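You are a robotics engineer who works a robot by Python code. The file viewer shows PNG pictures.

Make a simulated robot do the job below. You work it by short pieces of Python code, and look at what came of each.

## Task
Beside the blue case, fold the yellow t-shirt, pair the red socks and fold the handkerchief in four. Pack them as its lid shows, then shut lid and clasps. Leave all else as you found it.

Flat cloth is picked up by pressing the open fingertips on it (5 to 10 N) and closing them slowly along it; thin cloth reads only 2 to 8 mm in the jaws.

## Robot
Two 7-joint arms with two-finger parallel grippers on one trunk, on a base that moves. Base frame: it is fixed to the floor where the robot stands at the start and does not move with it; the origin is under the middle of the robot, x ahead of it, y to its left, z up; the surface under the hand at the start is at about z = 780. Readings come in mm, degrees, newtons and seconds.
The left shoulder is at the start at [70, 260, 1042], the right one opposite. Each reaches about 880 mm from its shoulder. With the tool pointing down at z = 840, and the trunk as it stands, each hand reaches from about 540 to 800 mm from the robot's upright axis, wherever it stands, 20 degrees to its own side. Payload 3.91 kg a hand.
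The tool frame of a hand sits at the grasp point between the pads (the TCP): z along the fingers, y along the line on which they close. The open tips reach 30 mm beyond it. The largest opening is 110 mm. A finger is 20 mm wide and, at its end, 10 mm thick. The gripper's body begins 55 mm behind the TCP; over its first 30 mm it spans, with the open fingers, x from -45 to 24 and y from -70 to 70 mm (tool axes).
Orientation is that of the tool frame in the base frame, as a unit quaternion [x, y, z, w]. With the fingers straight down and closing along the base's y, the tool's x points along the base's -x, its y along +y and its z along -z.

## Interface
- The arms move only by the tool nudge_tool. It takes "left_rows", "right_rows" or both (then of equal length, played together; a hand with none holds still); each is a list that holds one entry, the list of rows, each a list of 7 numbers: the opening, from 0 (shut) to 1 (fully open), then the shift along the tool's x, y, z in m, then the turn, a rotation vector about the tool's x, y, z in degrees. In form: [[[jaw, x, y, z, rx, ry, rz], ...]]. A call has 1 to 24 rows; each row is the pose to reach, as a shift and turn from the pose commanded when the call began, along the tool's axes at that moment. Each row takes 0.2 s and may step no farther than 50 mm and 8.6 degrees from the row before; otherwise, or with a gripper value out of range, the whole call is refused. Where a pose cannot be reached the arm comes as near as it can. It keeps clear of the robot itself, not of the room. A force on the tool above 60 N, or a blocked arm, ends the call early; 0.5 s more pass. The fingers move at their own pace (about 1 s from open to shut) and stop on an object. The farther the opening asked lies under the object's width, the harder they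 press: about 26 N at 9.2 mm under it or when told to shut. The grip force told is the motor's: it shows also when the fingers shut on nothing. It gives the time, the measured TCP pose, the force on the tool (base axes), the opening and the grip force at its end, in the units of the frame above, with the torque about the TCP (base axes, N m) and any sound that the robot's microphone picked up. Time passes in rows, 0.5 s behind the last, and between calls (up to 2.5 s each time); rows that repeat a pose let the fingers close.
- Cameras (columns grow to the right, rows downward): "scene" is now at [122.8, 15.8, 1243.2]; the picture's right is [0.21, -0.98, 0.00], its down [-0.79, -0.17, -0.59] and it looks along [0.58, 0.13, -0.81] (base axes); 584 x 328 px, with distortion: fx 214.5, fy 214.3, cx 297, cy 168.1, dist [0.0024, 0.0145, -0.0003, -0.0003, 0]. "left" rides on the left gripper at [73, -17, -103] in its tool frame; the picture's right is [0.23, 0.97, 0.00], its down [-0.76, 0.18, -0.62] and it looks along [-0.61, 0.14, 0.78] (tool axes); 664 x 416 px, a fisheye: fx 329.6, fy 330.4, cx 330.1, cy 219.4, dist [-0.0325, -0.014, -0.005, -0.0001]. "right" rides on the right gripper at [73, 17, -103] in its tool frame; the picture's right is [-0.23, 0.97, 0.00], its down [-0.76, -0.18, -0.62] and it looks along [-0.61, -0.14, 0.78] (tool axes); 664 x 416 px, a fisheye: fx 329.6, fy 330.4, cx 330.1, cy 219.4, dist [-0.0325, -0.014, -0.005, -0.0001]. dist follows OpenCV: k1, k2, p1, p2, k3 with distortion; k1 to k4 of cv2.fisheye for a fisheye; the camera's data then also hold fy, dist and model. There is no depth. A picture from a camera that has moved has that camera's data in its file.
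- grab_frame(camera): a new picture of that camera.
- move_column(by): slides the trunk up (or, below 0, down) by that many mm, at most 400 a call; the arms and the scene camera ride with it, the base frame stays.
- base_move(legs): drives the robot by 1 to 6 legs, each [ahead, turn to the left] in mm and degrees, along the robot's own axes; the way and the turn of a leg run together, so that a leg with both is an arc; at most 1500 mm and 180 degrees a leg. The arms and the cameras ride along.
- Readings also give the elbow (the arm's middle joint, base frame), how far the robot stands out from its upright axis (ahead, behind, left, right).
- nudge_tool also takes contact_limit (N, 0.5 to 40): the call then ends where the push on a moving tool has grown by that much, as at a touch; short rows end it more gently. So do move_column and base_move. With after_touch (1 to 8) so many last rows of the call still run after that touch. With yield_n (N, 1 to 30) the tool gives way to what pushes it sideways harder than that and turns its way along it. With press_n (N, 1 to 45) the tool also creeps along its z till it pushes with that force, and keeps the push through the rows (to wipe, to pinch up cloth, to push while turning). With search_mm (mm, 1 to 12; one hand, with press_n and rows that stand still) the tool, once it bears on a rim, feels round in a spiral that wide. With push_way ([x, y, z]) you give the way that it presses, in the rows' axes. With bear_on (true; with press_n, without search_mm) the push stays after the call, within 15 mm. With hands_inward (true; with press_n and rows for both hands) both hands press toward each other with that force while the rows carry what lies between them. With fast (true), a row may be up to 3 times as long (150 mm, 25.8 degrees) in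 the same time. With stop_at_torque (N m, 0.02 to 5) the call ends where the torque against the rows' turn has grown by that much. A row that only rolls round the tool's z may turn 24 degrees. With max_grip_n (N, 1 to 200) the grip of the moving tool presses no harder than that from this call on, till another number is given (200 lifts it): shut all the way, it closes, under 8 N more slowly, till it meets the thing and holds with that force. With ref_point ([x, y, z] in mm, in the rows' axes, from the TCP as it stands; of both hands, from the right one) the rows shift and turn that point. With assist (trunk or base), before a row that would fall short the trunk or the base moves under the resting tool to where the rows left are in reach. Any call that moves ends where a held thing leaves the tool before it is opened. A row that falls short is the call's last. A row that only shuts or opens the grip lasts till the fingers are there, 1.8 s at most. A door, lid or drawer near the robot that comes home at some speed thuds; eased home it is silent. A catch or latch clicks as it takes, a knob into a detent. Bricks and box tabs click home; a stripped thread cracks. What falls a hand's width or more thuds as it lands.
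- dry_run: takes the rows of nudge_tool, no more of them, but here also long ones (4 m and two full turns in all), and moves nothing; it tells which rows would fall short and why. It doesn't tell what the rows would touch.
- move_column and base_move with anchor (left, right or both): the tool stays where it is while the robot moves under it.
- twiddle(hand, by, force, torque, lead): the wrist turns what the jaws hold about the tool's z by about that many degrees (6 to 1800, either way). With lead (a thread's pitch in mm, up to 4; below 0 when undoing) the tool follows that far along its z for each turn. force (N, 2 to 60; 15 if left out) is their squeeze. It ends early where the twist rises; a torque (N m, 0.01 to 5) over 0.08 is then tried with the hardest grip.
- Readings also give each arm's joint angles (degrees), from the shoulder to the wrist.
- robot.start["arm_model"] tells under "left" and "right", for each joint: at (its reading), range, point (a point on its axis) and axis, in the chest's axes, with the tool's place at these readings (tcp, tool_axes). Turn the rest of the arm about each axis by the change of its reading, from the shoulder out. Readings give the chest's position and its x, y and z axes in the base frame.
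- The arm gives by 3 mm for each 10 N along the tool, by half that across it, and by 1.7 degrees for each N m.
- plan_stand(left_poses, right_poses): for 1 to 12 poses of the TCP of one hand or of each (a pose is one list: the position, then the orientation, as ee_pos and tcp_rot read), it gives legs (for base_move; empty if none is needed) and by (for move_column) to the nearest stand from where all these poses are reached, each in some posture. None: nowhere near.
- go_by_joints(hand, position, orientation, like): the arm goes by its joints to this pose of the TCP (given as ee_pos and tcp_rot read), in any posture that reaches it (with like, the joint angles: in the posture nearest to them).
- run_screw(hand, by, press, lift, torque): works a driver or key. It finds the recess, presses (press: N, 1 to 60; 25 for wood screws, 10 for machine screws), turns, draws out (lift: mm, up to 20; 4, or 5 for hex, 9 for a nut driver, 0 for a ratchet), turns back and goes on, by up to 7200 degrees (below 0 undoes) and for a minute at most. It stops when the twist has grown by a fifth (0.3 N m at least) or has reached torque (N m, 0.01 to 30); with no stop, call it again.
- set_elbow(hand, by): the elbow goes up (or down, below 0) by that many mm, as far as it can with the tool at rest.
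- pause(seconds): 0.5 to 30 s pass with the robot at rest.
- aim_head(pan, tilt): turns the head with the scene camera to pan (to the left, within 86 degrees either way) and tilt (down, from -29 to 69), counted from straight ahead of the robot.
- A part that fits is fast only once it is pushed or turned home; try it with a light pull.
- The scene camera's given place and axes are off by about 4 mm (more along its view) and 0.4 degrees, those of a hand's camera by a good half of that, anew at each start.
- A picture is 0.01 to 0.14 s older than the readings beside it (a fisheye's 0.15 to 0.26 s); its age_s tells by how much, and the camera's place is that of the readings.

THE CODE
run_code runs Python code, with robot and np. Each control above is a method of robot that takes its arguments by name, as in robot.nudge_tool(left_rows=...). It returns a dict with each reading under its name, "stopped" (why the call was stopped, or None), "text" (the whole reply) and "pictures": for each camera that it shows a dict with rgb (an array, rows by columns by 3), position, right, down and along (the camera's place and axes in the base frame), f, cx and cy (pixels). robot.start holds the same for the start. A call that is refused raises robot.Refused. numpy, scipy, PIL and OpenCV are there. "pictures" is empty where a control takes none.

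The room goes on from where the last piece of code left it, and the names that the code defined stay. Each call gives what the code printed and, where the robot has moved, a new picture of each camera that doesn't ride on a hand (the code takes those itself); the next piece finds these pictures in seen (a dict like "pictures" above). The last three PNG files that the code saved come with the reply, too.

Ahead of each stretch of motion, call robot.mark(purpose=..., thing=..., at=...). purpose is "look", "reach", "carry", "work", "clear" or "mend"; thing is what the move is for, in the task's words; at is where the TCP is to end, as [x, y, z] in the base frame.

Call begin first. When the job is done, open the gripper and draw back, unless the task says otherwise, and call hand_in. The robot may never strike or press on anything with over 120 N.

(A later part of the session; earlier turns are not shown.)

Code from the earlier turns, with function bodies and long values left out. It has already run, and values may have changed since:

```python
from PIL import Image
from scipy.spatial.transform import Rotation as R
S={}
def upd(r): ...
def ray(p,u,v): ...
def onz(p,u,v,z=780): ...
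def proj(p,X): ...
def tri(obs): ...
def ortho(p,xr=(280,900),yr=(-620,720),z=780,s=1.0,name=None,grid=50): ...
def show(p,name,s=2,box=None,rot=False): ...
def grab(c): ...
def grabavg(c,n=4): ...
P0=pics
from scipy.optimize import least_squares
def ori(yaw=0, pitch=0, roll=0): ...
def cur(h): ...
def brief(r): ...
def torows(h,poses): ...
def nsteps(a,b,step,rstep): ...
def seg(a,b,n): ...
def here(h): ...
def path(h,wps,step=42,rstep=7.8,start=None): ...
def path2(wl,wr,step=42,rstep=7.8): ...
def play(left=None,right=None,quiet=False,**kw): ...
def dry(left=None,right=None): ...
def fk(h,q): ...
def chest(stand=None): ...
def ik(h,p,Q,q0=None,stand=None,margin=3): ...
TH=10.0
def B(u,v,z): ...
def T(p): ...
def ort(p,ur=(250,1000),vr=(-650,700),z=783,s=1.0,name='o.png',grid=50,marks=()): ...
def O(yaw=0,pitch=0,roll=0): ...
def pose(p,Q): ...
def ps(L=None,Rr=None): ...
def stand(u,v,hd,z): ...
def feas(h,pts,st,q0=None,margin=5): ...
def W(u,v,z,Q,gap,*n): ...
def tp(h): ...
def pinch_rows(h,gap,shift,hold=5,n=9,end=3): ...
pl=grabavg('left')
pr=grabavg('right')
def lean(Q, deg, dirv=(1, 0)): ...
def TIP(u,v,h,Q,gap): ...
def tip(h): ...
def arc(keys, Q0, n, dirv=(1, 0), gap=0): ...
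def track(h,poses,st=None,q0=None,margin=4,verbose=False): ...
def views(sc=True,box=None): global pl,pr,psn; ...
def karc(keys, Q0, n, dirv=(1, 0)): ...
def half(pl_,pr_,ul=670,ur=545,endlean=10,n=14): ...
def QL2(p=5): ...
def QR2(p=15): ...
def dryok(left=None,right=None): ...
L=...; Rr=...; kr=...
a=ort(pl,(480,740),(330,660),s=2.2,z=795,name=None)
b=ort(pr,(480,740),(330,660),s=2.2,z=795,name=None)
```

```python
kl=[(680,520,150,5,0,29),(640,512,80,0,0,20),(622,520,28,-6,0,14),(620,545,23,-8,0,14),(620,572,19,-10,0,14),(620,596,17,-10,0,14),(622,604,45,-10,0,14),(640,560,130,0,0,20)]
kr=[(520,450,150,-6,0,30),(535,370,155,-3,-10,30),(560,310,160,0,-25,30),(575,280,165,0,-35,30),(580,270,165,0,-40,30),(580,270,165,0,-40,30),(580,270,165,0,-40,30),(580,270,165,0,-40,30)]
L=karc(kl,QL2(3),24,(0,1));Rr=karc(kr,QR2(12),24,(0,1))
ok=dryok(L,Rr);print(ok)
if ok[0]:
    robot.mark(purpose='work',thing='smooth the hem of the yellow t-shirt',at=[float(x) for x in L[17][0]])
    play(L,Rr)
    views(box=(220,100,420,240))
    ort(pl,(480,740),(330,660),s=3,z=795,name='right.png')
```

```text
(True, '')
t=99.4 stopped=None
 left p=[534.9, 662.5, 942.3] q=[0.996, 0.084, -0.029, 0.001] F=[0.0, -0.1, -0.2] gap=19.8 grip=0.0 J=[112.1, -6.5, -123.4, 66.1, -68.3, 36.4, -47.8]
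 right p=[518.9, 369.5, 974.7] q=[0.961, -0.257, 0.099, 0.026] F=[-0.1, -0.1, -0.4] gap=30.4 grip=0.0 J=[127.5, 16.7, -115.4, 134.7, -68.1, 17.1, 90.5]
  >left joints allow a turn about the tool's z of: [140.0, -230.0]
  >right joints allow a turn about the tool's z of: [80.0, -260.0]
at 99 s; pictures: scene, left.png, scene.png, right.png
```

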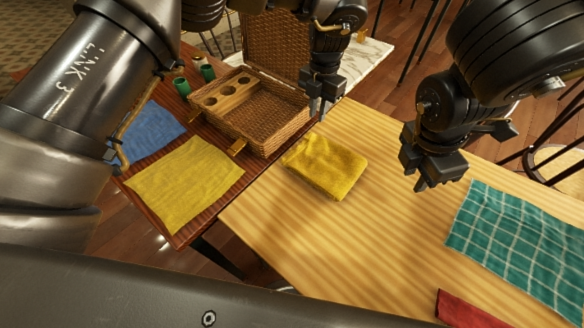

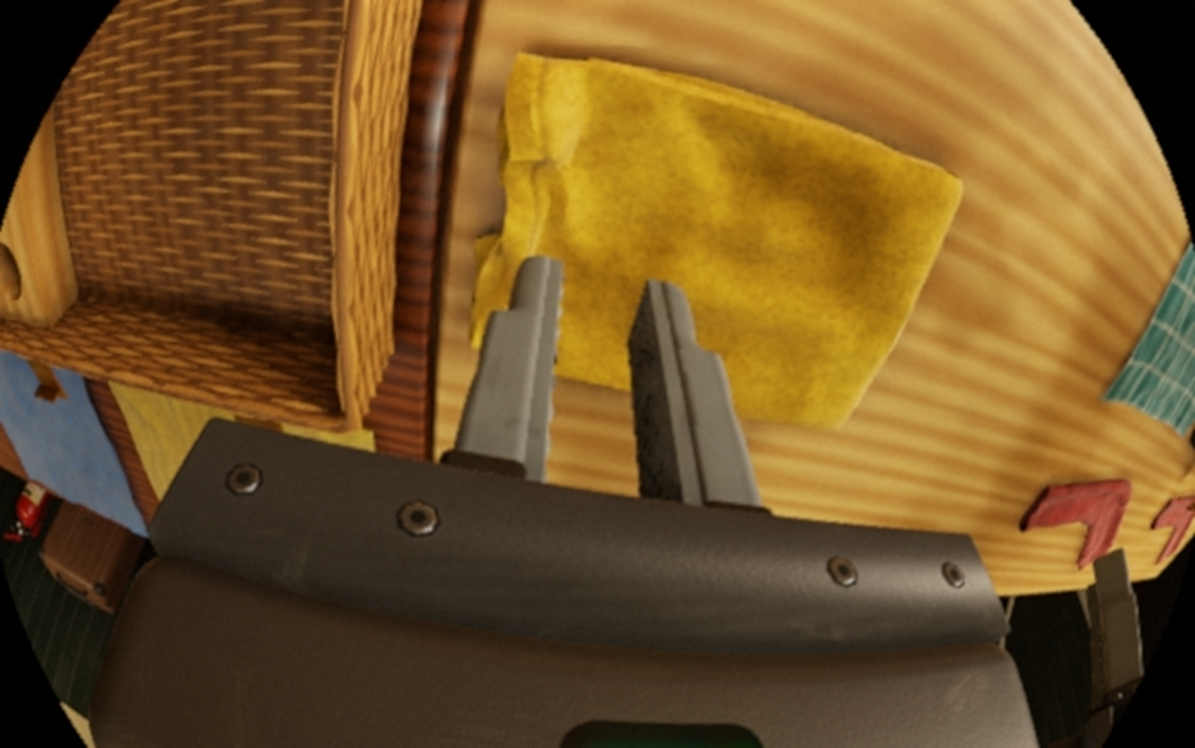

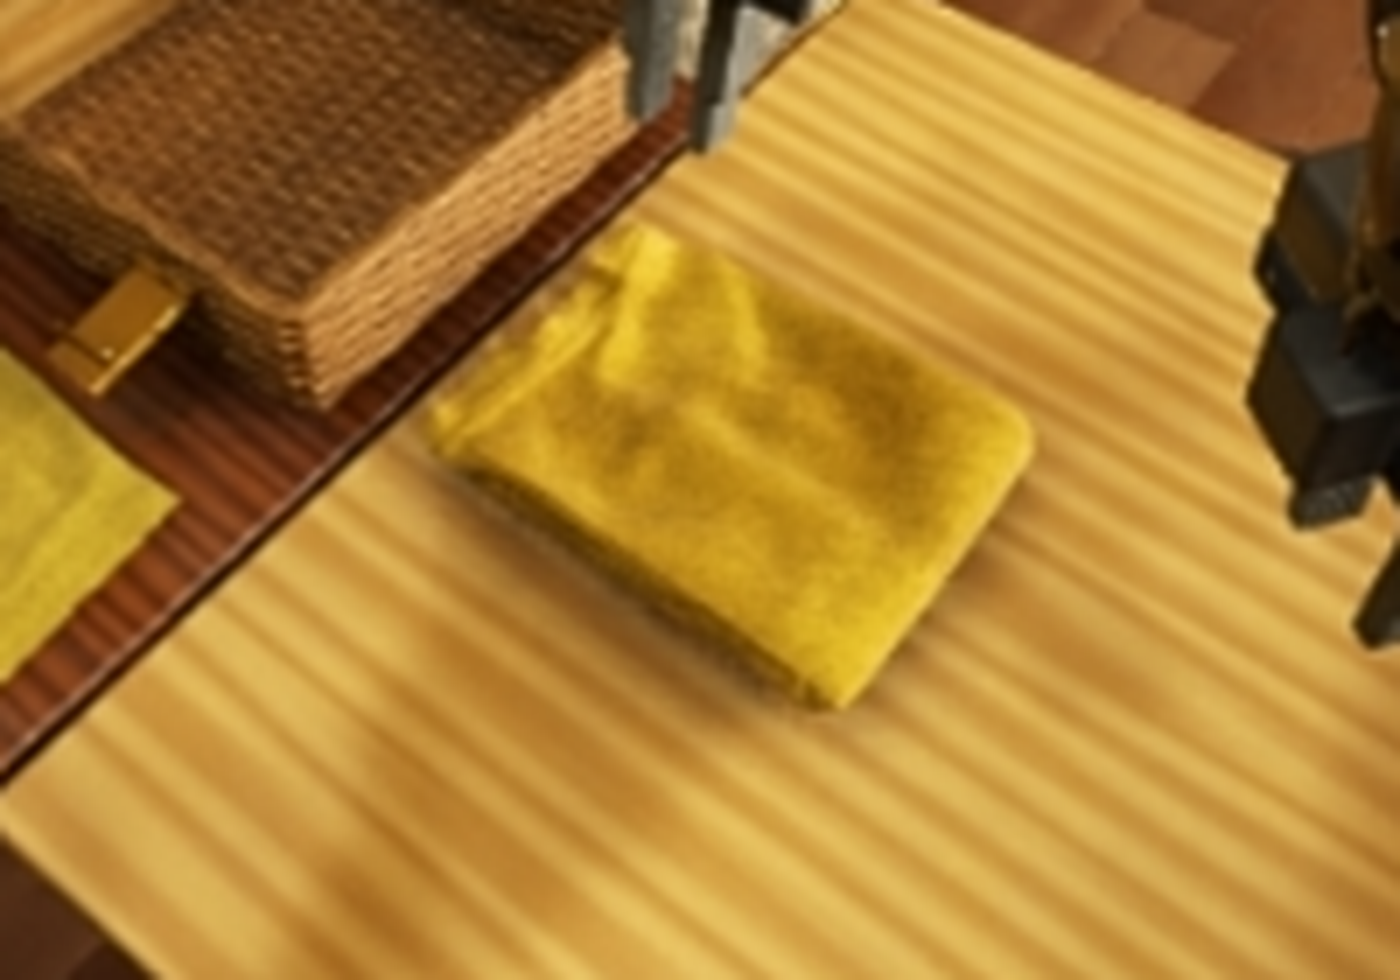

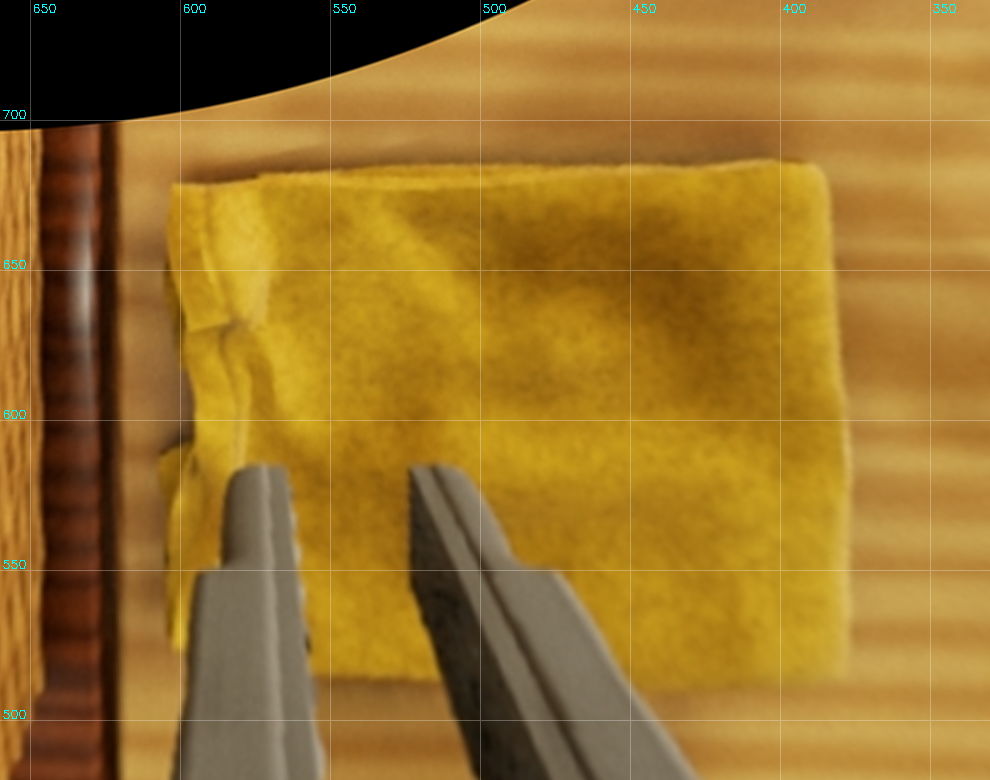

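```python
a=ort(P0['scene'],(300,620),(-620,150),s=1.8,z=785,name=None);b=ort(P0['right'],(300,620),(-620,150),s=1.8,z=785,name=None)
Image.fromarray(np.vstack([a,b])).save('a.png')
qL=[110,20,-125,90,-60,20,0];qR=[105,5,-125,100,-60,10,50]
L=[TIP(465,70,2,O(-174),30),TIP(465,-110,60,lean(O(-174),10,(0,1)),0),TIP(470,-295,15,lean(O(-174),20,(0,1)),0)]
Rr=[TIP(385,-145,2,O(134),30),TIP(385,-330,60,O(134),0),TIP(390,-510,15,O(134),0)]
for u in (-80,-30):
  for v in (-140,-180,-220):
    print(u,v,[(z,track('left',L,stand(u,v,0,z),qL)[0],track('right',Rr,stand(u,v,0,z),qR)[0]) for z in (1134,1220)])
```

```text
-80 -140 [(1134, [0, 0, 0], [0, 0, 0]), (1220, [0, 0, 0], [0, 0, 0])]
-80 -180 [(1134, [0, 0, 0], [0, 0, 0]), (1220, [0, 0, 0], [0, 0, 0])]
-80 -220 [(1134, [0, 0, 0], [0, 0, 0]), (1220, [0, 0, 0], [0, 0, 0])]
-30 -140 [(1134, [0, 0, 0], [0, 0, 0]), (1220, [0, 0, 0], [0, 0, 0])]
-30 -180 [(1134, [0, 0, 0], [0, 0, 0]), (1220, [0, 0, 0], [0, 0, 0])]
-30 -220 [(1134, [0, 0, 0], [0, 0, 0]), (1220, [0, 0, 0], [0, 0, 0])]
at 99 s; pictures: a.png
```

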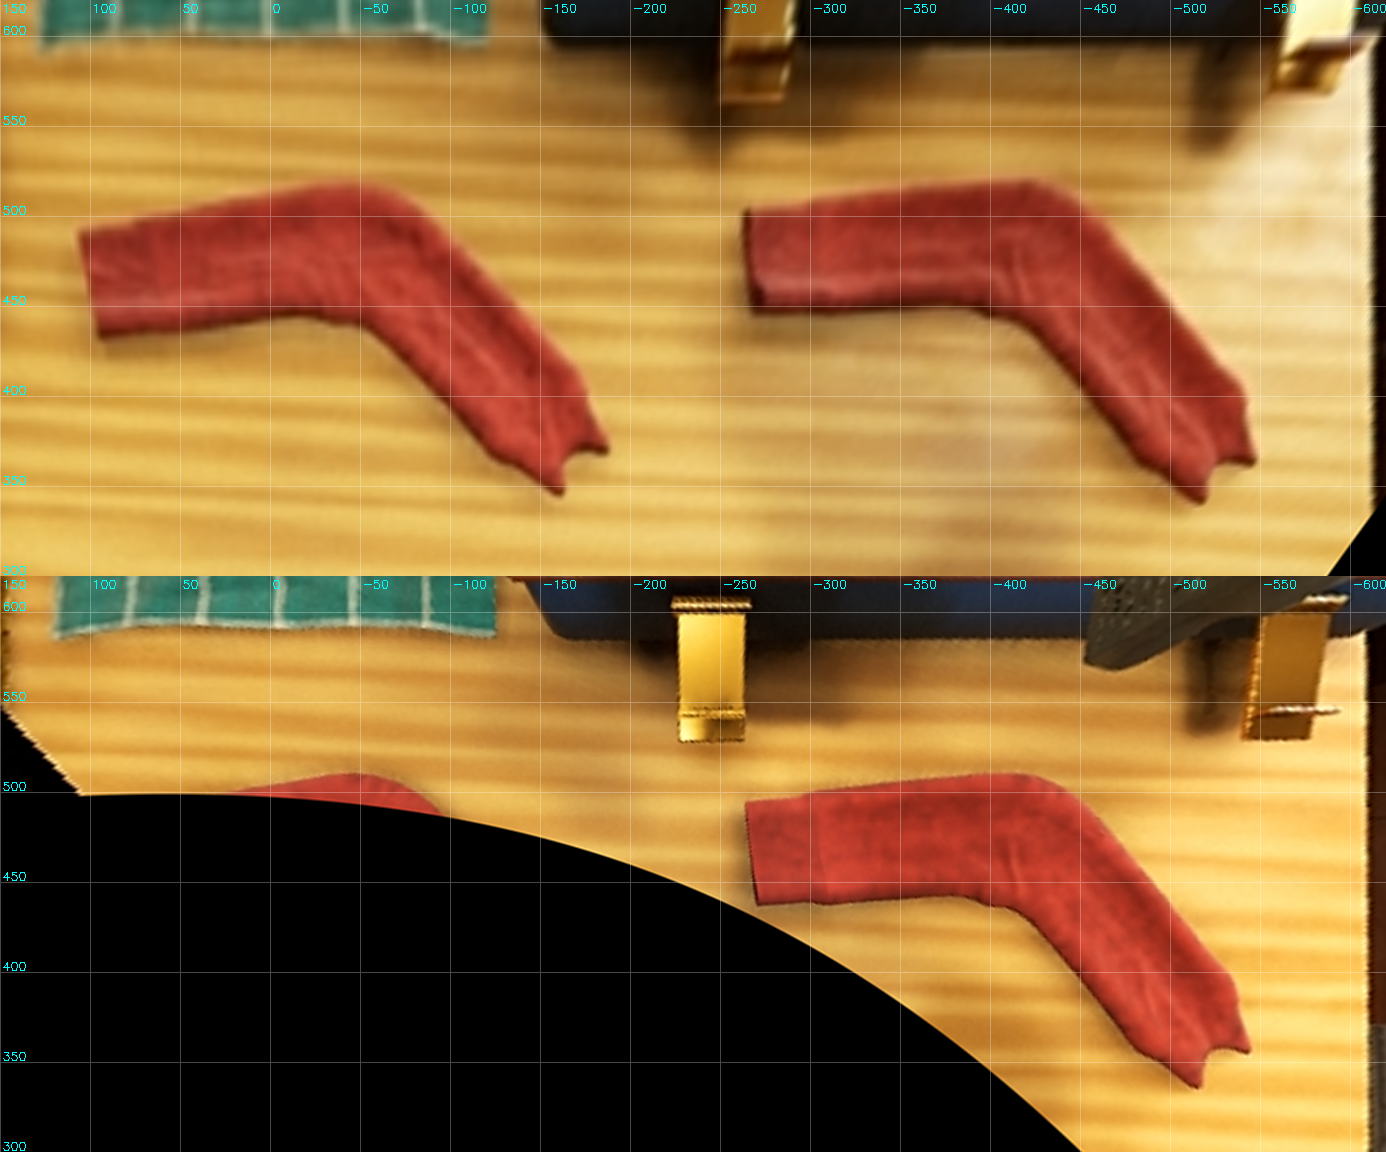

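```python
L=[TIP(467,-300,2,O(-175),30),TIP(465,-110,60,O(-174),0),TIP(458,65,15,O(-172),0),TIP(375,-150,5,O(-226),0),TIP(470,-70,25,O(-226),0)]
Rr=[TIP(385,-502,2,O(131),30),TIP(385,-330,60,O(134),0),TIP(385,-140,15,lean(O(135),-10,(0,1)),0)]
for u,v in ((-40,-240),(-40,-210),(-70,-230)):
    print(u,v,track('left',L,stand(u,v,0,1134),qL),track('right',Rr,stand(u,v,0,1134),qR)[0])
def bt():
    x,y,h=S['robot x, y, heading'];t=T([x,y,0]);return np.array([t[0],t[1],h-TH])
def simlegs(legs,s=None):
    u,v,h=bt() if s is None else s
    for d,a in legs:
        n=50
        for i in range(n):
            h+=a/n/2;u+=d/n*np.cos(np.radians(h));v+=d/n*np.sin(np.radians(h));h+=a/n/2
    return np.array([u,v,h])
def solve_legs(goal,mk,x0):
    s=least_squares(lambda x:(simlegs(mk(x))-goal)*[1,1,10],x0);return [[round(float(a),1),round(float(b),1)] for a,b in mk(s.x)]
legs=solve_legs([-50,-225,0],lambda x:[[-80,x[0]],[x[1],0],[-60,x[2]]],[45,-380,-75]);print(bt(),legs,simlegs(legs))
```

```text
-40 -240 ([0, 0, 0, 0, 0], array([ 109.6,   16.5, -131. ,  104.7,  -51.7,    9.9,  -51.3])) [0, 0, 0]
-40 -210 ([0, 0, 0, 0, 0], array([ 109.5,   12.2, -130.7,  103.1,  -50.8,   11. ,  -48.2])) [0, 0, 0]
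-70 -230 ([0, 0, 0, 0, 0], array([ 110.2,   12.4, -134.7,   97.3,  -48.1,   14.9,  -53.4])) [0, 0, 0]
[141.7 241.1  29.2] [[-80.0, 45.8], [-383.8, 0.0], [-60.0, -75.0]] [ -49.7 -225.1   -0. ]
at 99 s; pictures: none, as the robot has not moved
```

```python
robot.mark(purpose='reach',thing='red socks',at=[float(x) for x in B(540,-190,942)])
r=upd(robot.base_move(legs=legs));brief(r);print(bt(),tip('left'),tip('right'))
upd(robot.aim_head(pan=0,tilt=52))
views()
ort(psn,(300,900),(-650,250),s=1.6,z=786,name='right.png')
```

```text
t=107.6 stopped=None
 left p=[568.7, -102.2, 942.0] q=[0.984, -0.178, -0.027, -0.008] F=[0.0, -0.2, -0.1] gap=19.8 grip=0.2 J=[112.1, -6.6, -123.5, 65.9, -68.3, 36.3, -47.8]
 right p=[407.7, -347.0, 974.7] q=[0.86, -0.5, 0.089, 0.052] F=[0.2, -0.2, -0.3] gap=30.4 grip=0.1 J=[127.4, 16.7, -115.3, 134.6, -68.2, 17.2, 90.6]
[ -51.1 -223.7   -0.8] [ 541.  -198.4  131. ] [ 343.3 -418.3  164.3]
at 109 s; pictures: scene, left.png, scene.png, right.png
```

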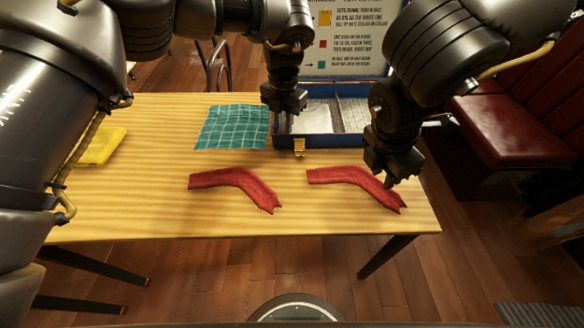

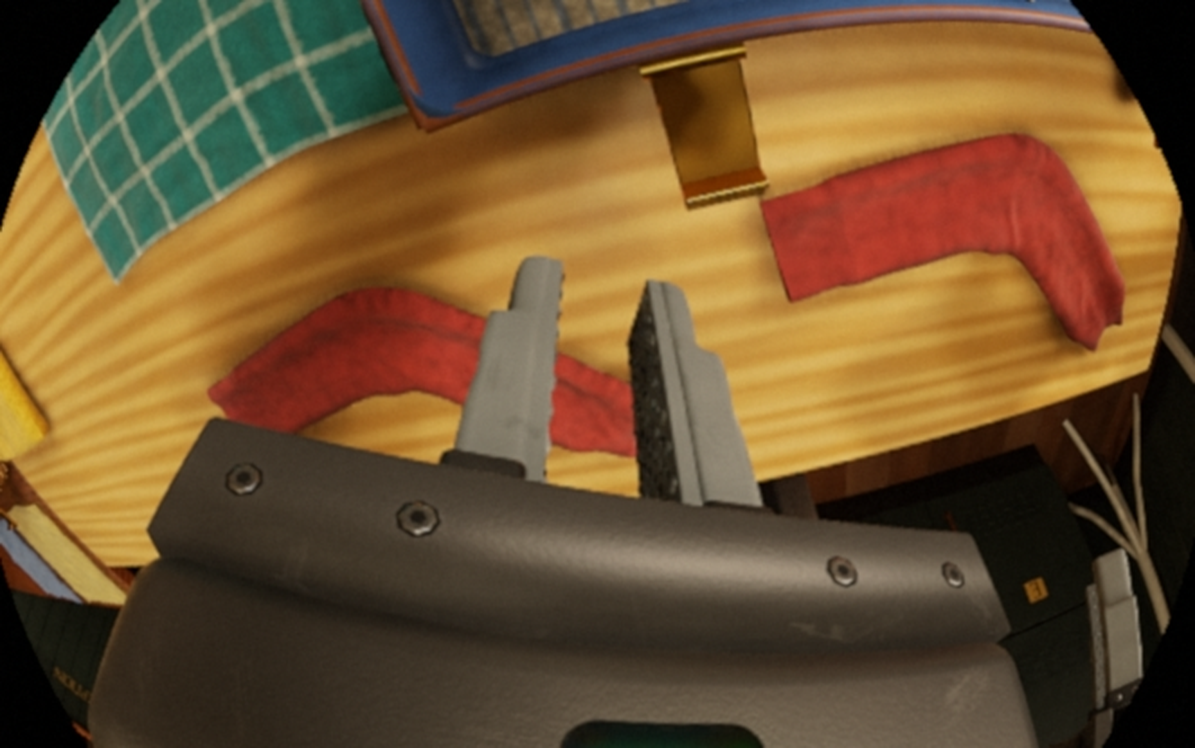

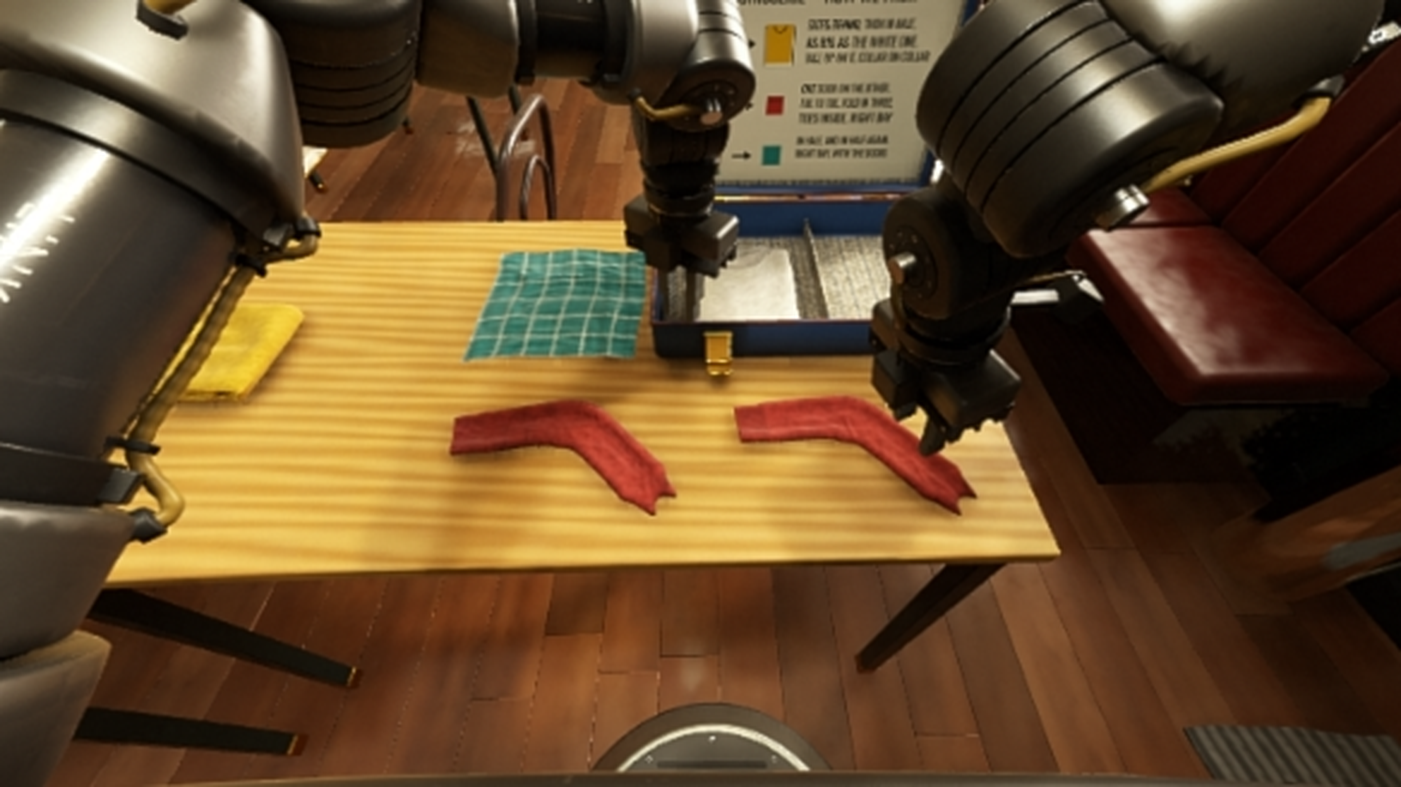

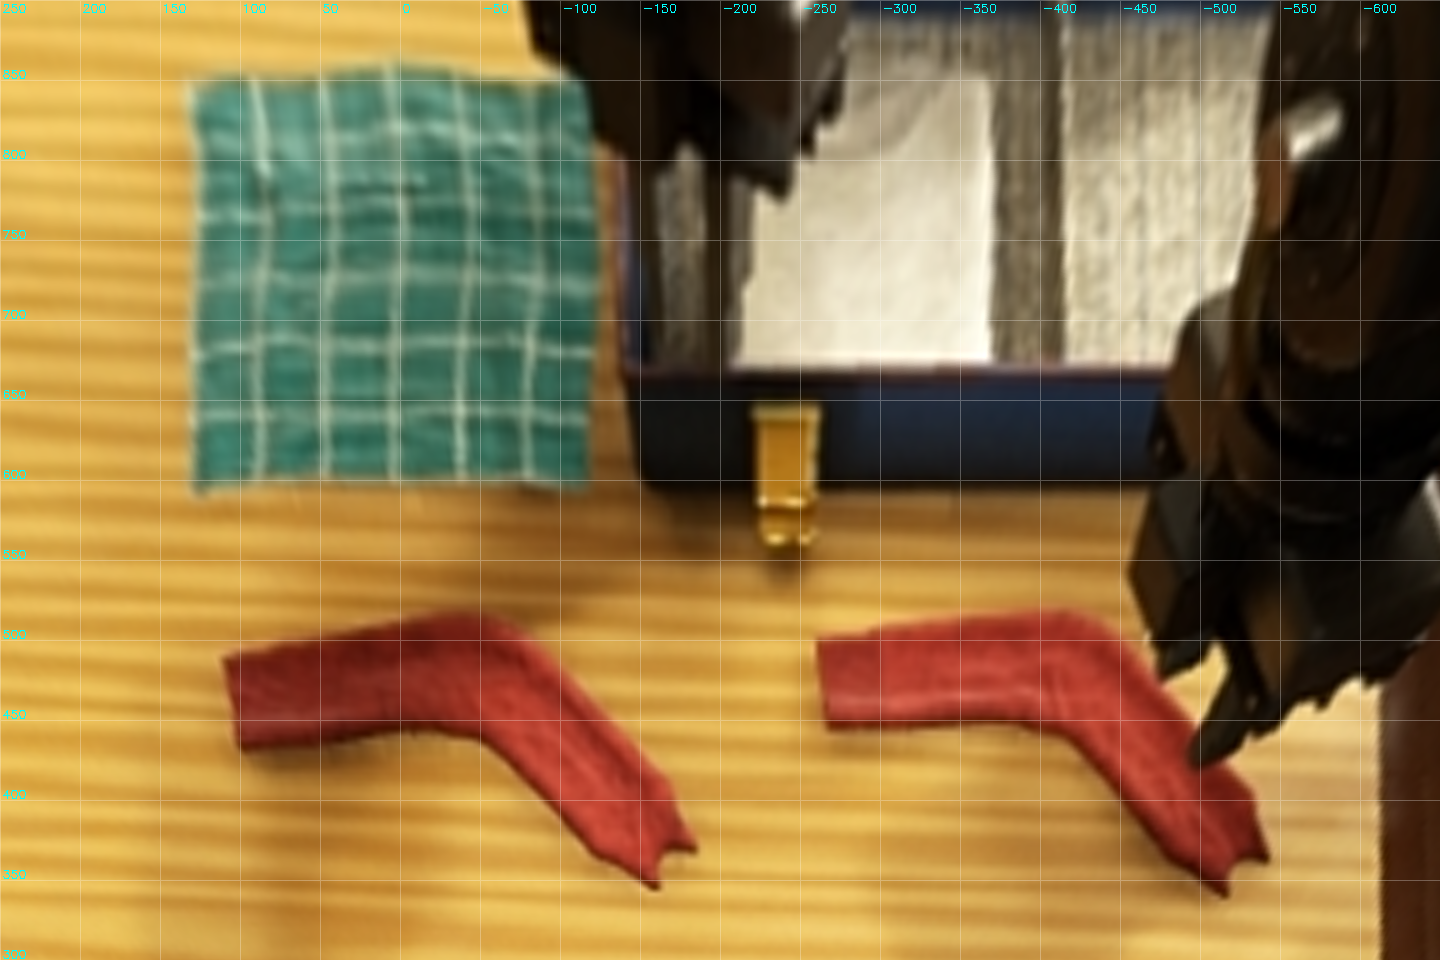

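```python
gB_l=np.array([469,-315.]);gB_r=np.array([385,-496.])
cB=np.array([466,-268.]);cA=np.array([454,100.]);th=np.radians(4.1)
M2=np.array([[np.cos(th),-np.sin(th)],[np.sin(th),np.cos(th)]])
gA_l=cA+M2@(gB_l-cB)+[0,-2];gA_r=cA+M2@(gB_r-cB)+[0,-2];print(gA_l,gA_r)
QLs=O(-86,8);QRs=O(41,8);QLe=O(-82,8);QRe=O(45,8)
L=[TIP(*gB_l,55,QLs,34),TIP(*gB_l,3,QLs,34),TIP(*gB_l,110,QLs,0),TIP(*(gA_l+[40,-15]),100,QLe,0),TIP(*gA_l,12,QLe,0)]
Rr=[TIP(*gB_r,55,QRs,34),TIP(*gB_r,3,QRs,34),TIP(*gB_r,110,QRs,0),TIP(*(gA_r+[40,-15]),100,QRe,0),TIP(*gA_r,12,QRe,0)]
print(dryok(L,Rr),track('left',L),track('right',Rr))
```

```text
[460.4  51.3] [ 389.5 -135.2]
(True, '') ([0, 0, 0, 0, 0], array([  90.1,   45.3, -100.4,  105.4,  -72.5,    0.2,   68.7])) ([0, 0, 0, 0, 0], array([ 101.4,  -13.8, -115.1,   95.1,  -57.7,    1.5,  153. ]))
at 109 s; pictures: scene
```

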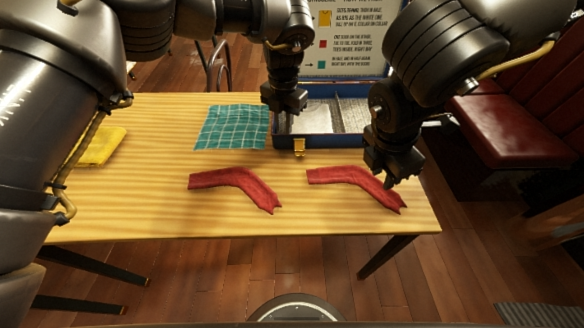

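```python
QLs=O(-86,3);QRs=O(41,3);QLe=O(-82,3);QRe=O(45,3)
L,Rr=path2([TIP(480,-290,120,O(-125,3),34),TIP(*gB_l,50,QLs,34)],[TIP(375,-480,120,O(60,3),34),TIP(*gB_r,50,QRs,34)])
print(dryok(L,Rr),len(L))
robot.mark(purpose='reach',thing='red sock (the right one)',at=[float(x) for x in L[-1][0]])
play(L,Rr)
views()
a=ort(pl,(320,560),(-560,-240),s=2.3,z=786,name=None,marks=[gB_l,gB_r]);b=ort(pr,(320,560),(-560,-240),s=2.3,z=786,name=None,marks=[gB_l,gB_r])
Image.fromarray(np.hstack([a,b])).save('scene.png')
```

```text
(True, '') 16
t=112.4 stopped=None
 left p=[516.2, -228.4, 861.2] q=[0.615, 0.788, -0.018, 0.02] F=[-0.3, -0.1, 0.2] gap=34.8 grip=0.0 J=[99.1, -12.8, -108.4, 70.9, -70.2, 15.1, 90.3]
 right p=[464.4, -423.4, 860.6] q=[-0.431, 0.902, 0.013, 0.023] F=[0.0, -0.2, -0.3] gap=33.4 grip=0.1 J=[111.2, 38.8, -124.8, 125.9, -61.1, -0.4, 130.4]
  >left joints allow a turn about the tool's z of: [170.0, -90.0]
  >right joints allow a turn about the tool's z of: [40.0, -300.0]
at 112 s; pictures: scene, left.png, right.png, scene.png
```

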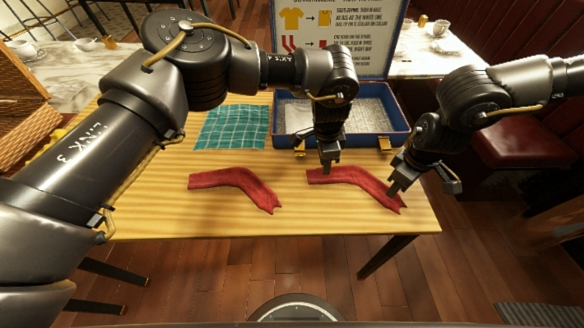

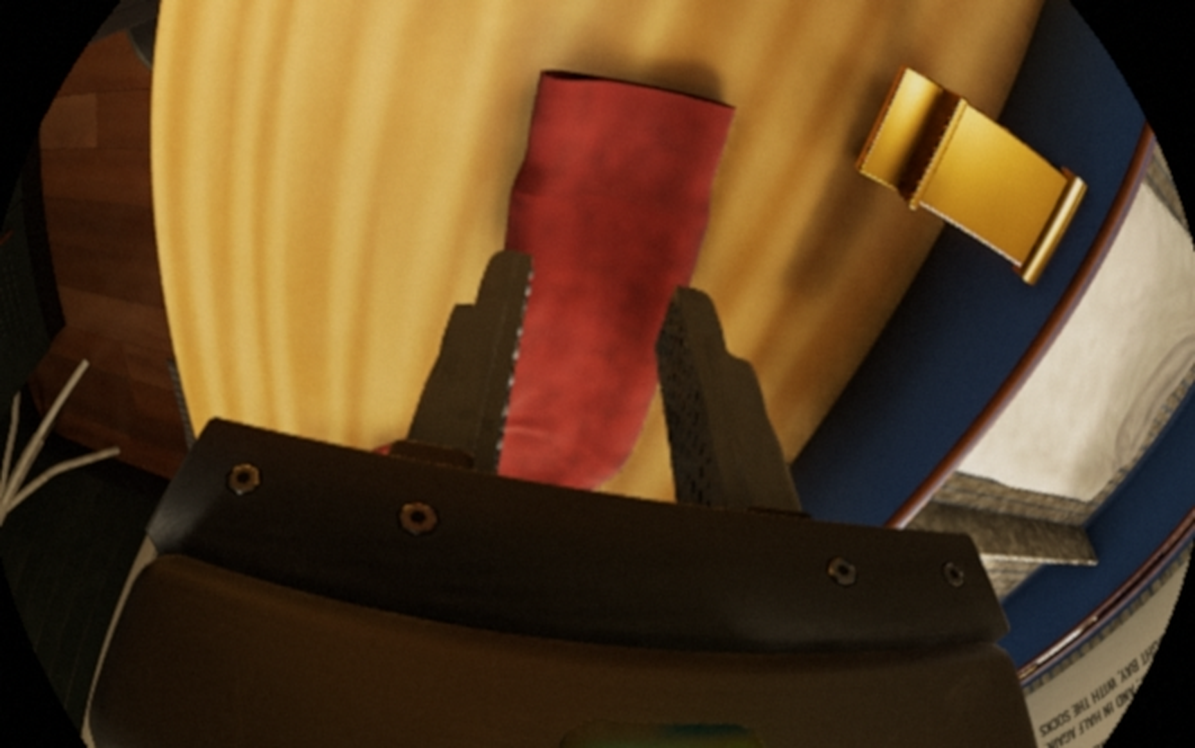

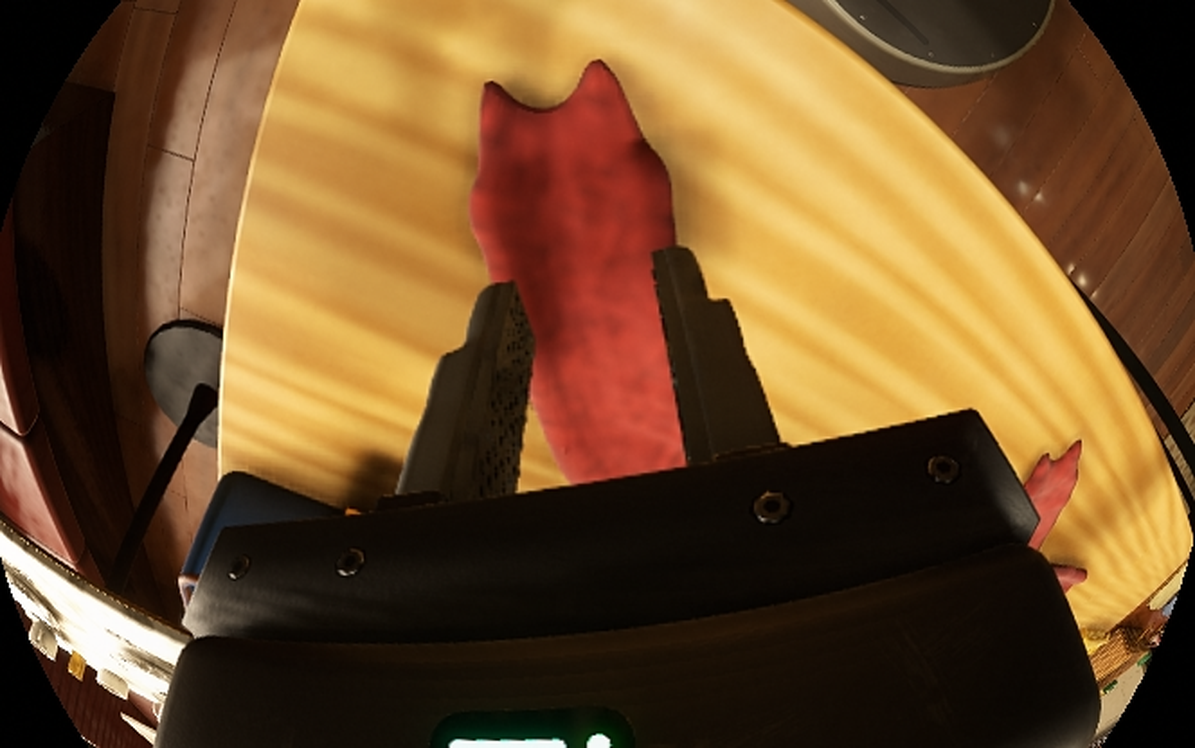

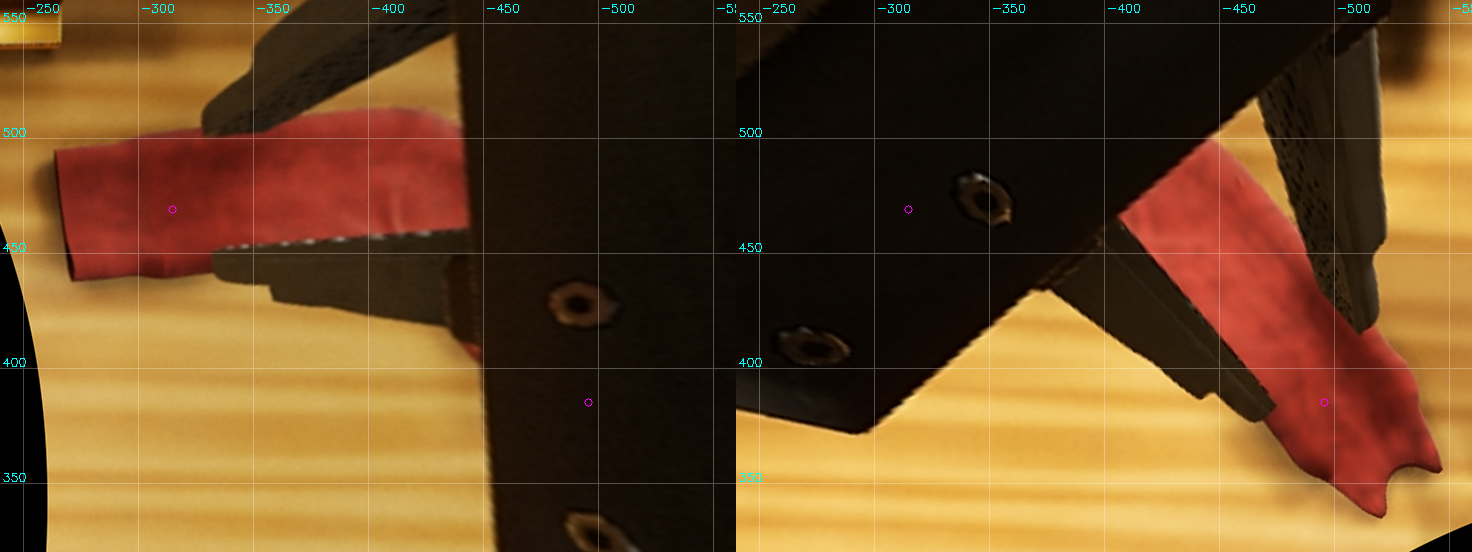

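```python
gB_l=np.array([470,-315.]);gB_r=np.array([385,-498.])
L,Rr=path2([TIP(*gB_l,10,QLs,34)],[TIP(*gB_r,10,QRs,34)],step=16)
robot.mark(purpose='reach',thing='red sock (the right one)',at=[float(x) for x in L[-1][0]])
play(L,Rr,quiet=True)
robot.mark(purpose='work',thing='pinch up the red sock',at=[float(x) for x in B(*gB_l,813)])
r=play(pinch_rows('left',34,(0,0),hold=7,n=7),pinch_rows('right',34,(0,0),hold=7,n=7),press_n=7)
print(tip('left'),tip('right'))
views(box=(150,100,450,260))
```

```text
t=118.8 stopped=None
 left p=[516.9, -227.1, 812.6] q=[0.617, 0.786, -0.015, 0.024] F=[-1.0, 0.0, 6.6] gap=3.4 grip=17.0 J=[93.9, -13.6, -111.3, 68.4, -67.4, 11.3, 88.5]
 right p=[464.1, -423.1, 812.5] q=[-0.429, 0.903, 0.008, 0.028] F=[0.2, 0.6, 7.3] gap=3.3 grip=18.9 J=[102.3, 39.0, -122.8, 122.9, -61.5, -7.3, 127.9]
  >left joints allow a turn about the tool's z of: [160.0, -90.0]
  >right joints allow a turn about the tool's z of: [40.0, -300.0]
[ 469.9 -315.1    1.6] [ 385.1 -496.4    1.6]
at 119 s; pictures: scene, left.png, right.png, scene.png
```

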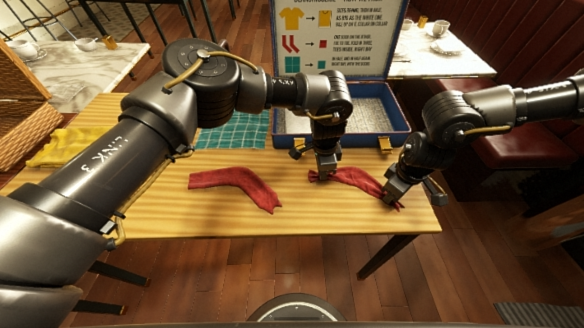

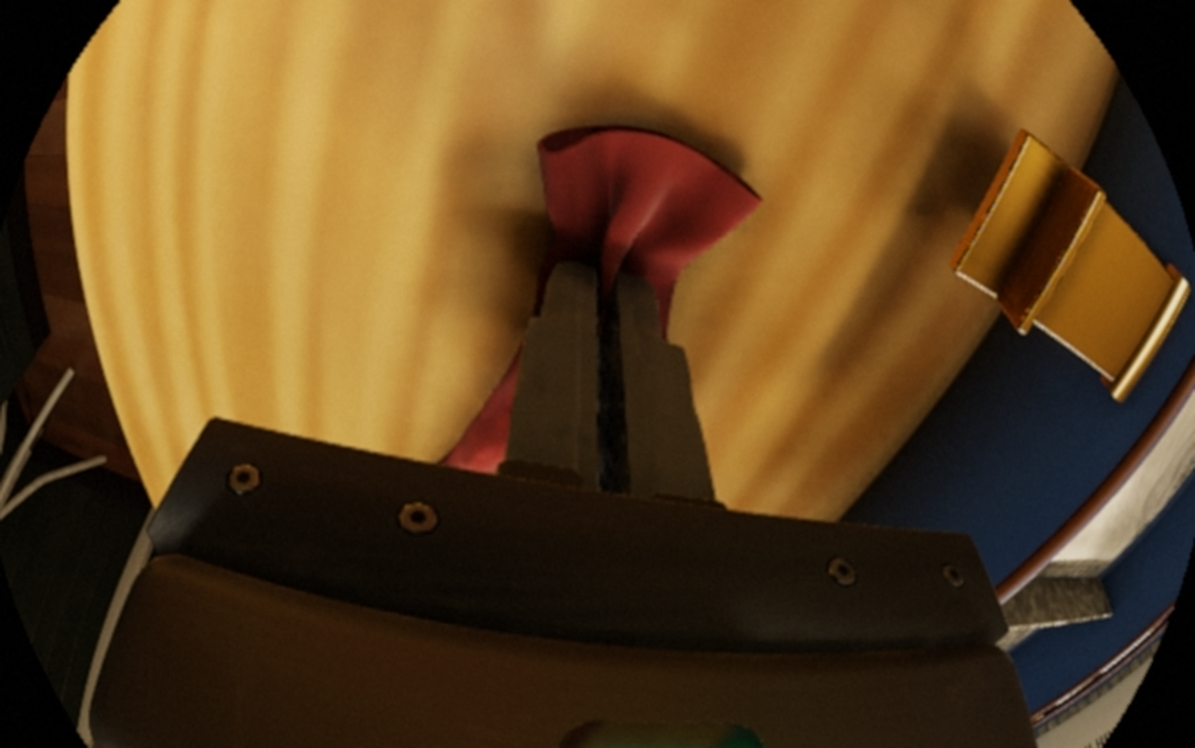

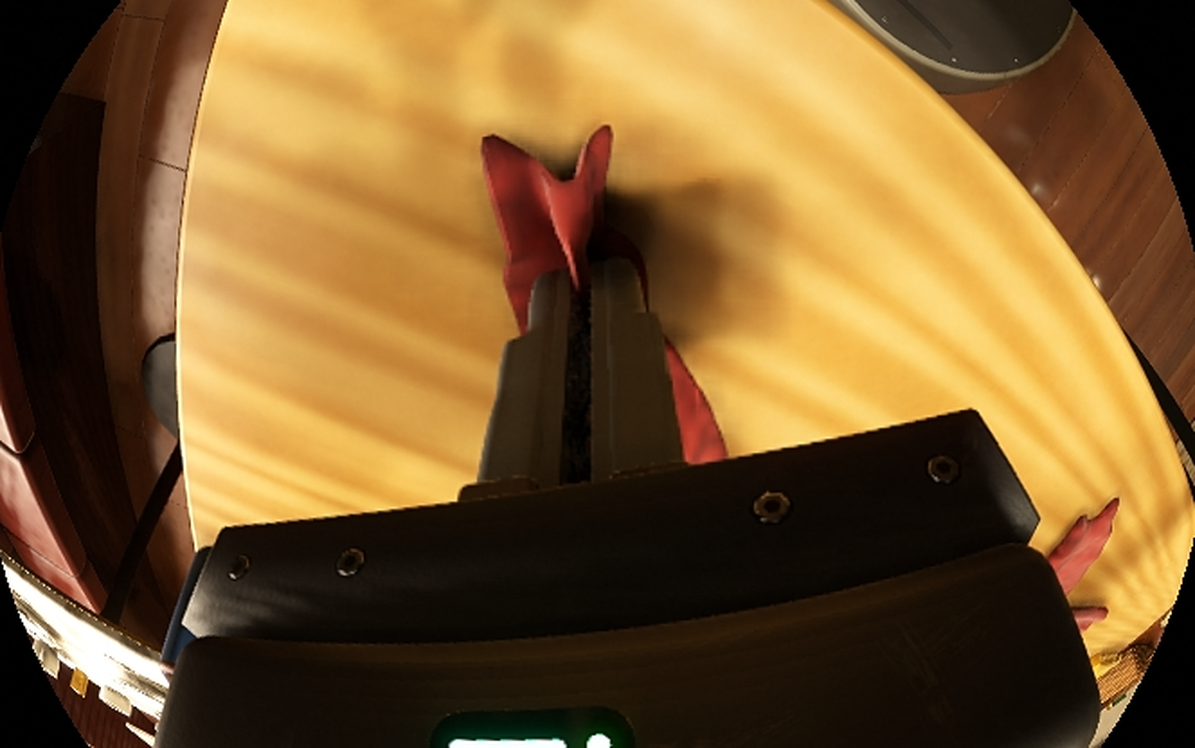

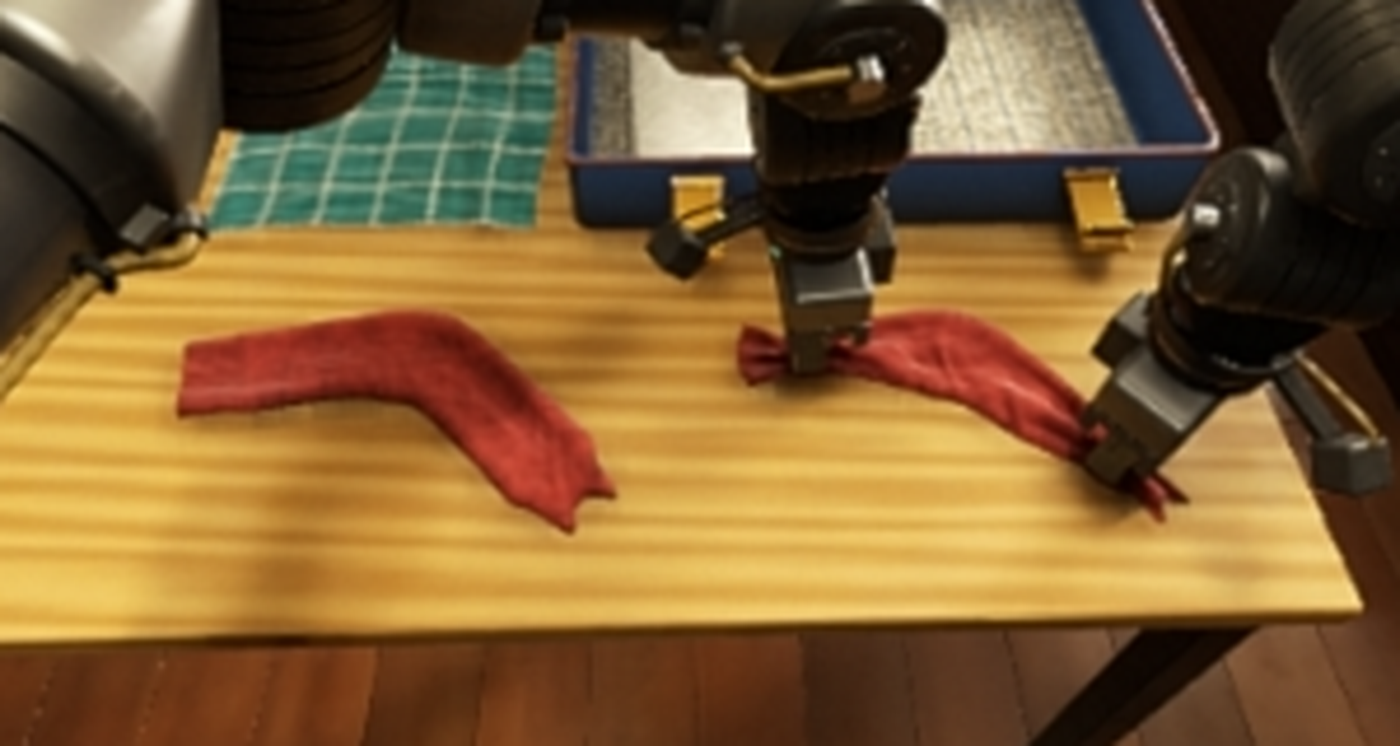

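```python
def spl(poses,n):
    # smooth path through poses (first = start), n rows
    from scipy.interpolate import PchipInterpolator
    P=np.array([p[0] for p in poses]);Q0=poses[0][1]
    rv=np.array([(p[1]*Q0.inv()).as_rotvec() for p in poses]);J=np.array([p[2] for p in poses])
    t=np.linspace(0,1,len(poses));f=PchipInterpolator(t,np.c_[P,rv,J]);out=[]
    for s in np.arange(1,n+1)/n:
        x=f(s);out.append((x[:3],R.from_rotvec(x[3:6])*Q0,float(np.clip(x[6],0,1))))
    return out
def maxstep(h,pp):
    a=here(h);m=0;r_=0
    for b in pp:
        m=max(m,np.linalg.norm(b[0]-a[0]));r_=max(r_,np.degrees((a[1].inv()*b[1]).magnitude()));a=b
    return round(m,1),round(r_,1)
gA_l=cA+M2@(np.array([470,-315.])-cB)+[0,-2];gA_r=cA+M2@(np.array([385,-496.])-cB)+[0,-2]
def mid(a,b,t): return np.array(a)*(1-t)+np.array(b)*t
L=spl([here('left'),TIP(462,-305,60,QLs,0),TIP(*mid(gB_l,gA_l,.28)+[-15,0],100,QLs,0),TIP(*mid(gB_l,gA_l,.68),105,QLe,0),TIP(*gA_l+[18,-7],90,QLe,0)],16)
Rr=spl([here('right'),TIP(377,-486,60,QRs,0),TIP(*mid(gB_r,gA_r,.28)+[-15,0],100,QRs,0),TIP(*mid(gB_r,gA_r,.68),105,QRe,0),TIP(*gA_r+[18,-7],90,QRe,0)],16)
print(dryok(L,Rr),maxstep('left',L))
robot.mark(purpose='carry',thing='red sock onto the other',at=[float(x) for x in TIP(*gA_l,12,QLe,0)[0]])
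play(L,Rr)
views(box=(150,100,350,240))
```

```text
(True, '') (np.float64(39.8), np.float64(1.4))
t=122.6 stopped=None
 left p=[463.7, 127.6, 898.2] q=[0.586, 0.81, -0.014, 0.018] F=[-0.3, 0.0, -0.2] gap=3.4 grip=16.6 J=[108.6, 37.5, -114.8, 104.4, -71.0, 11.7, 74.9]
 right p=[425.9, -71.5, 898.7] q=[-0.463, 0.886, 0.018, 0.018] F=[-0.1, -0.1, -0.1] gap=3.3 grip=19.2 J=[108.8, -12.5, -109.6, 89.8, -64.0, 16.5, 147.7]
  >left joints allow a turn about the tool's z of: [250.0, -100.0]
  >right joints allow a turn about the tool's z of: [30.0, -150.0]
at 123 s; pictures: scene, left.png, right.png, scene.png
```

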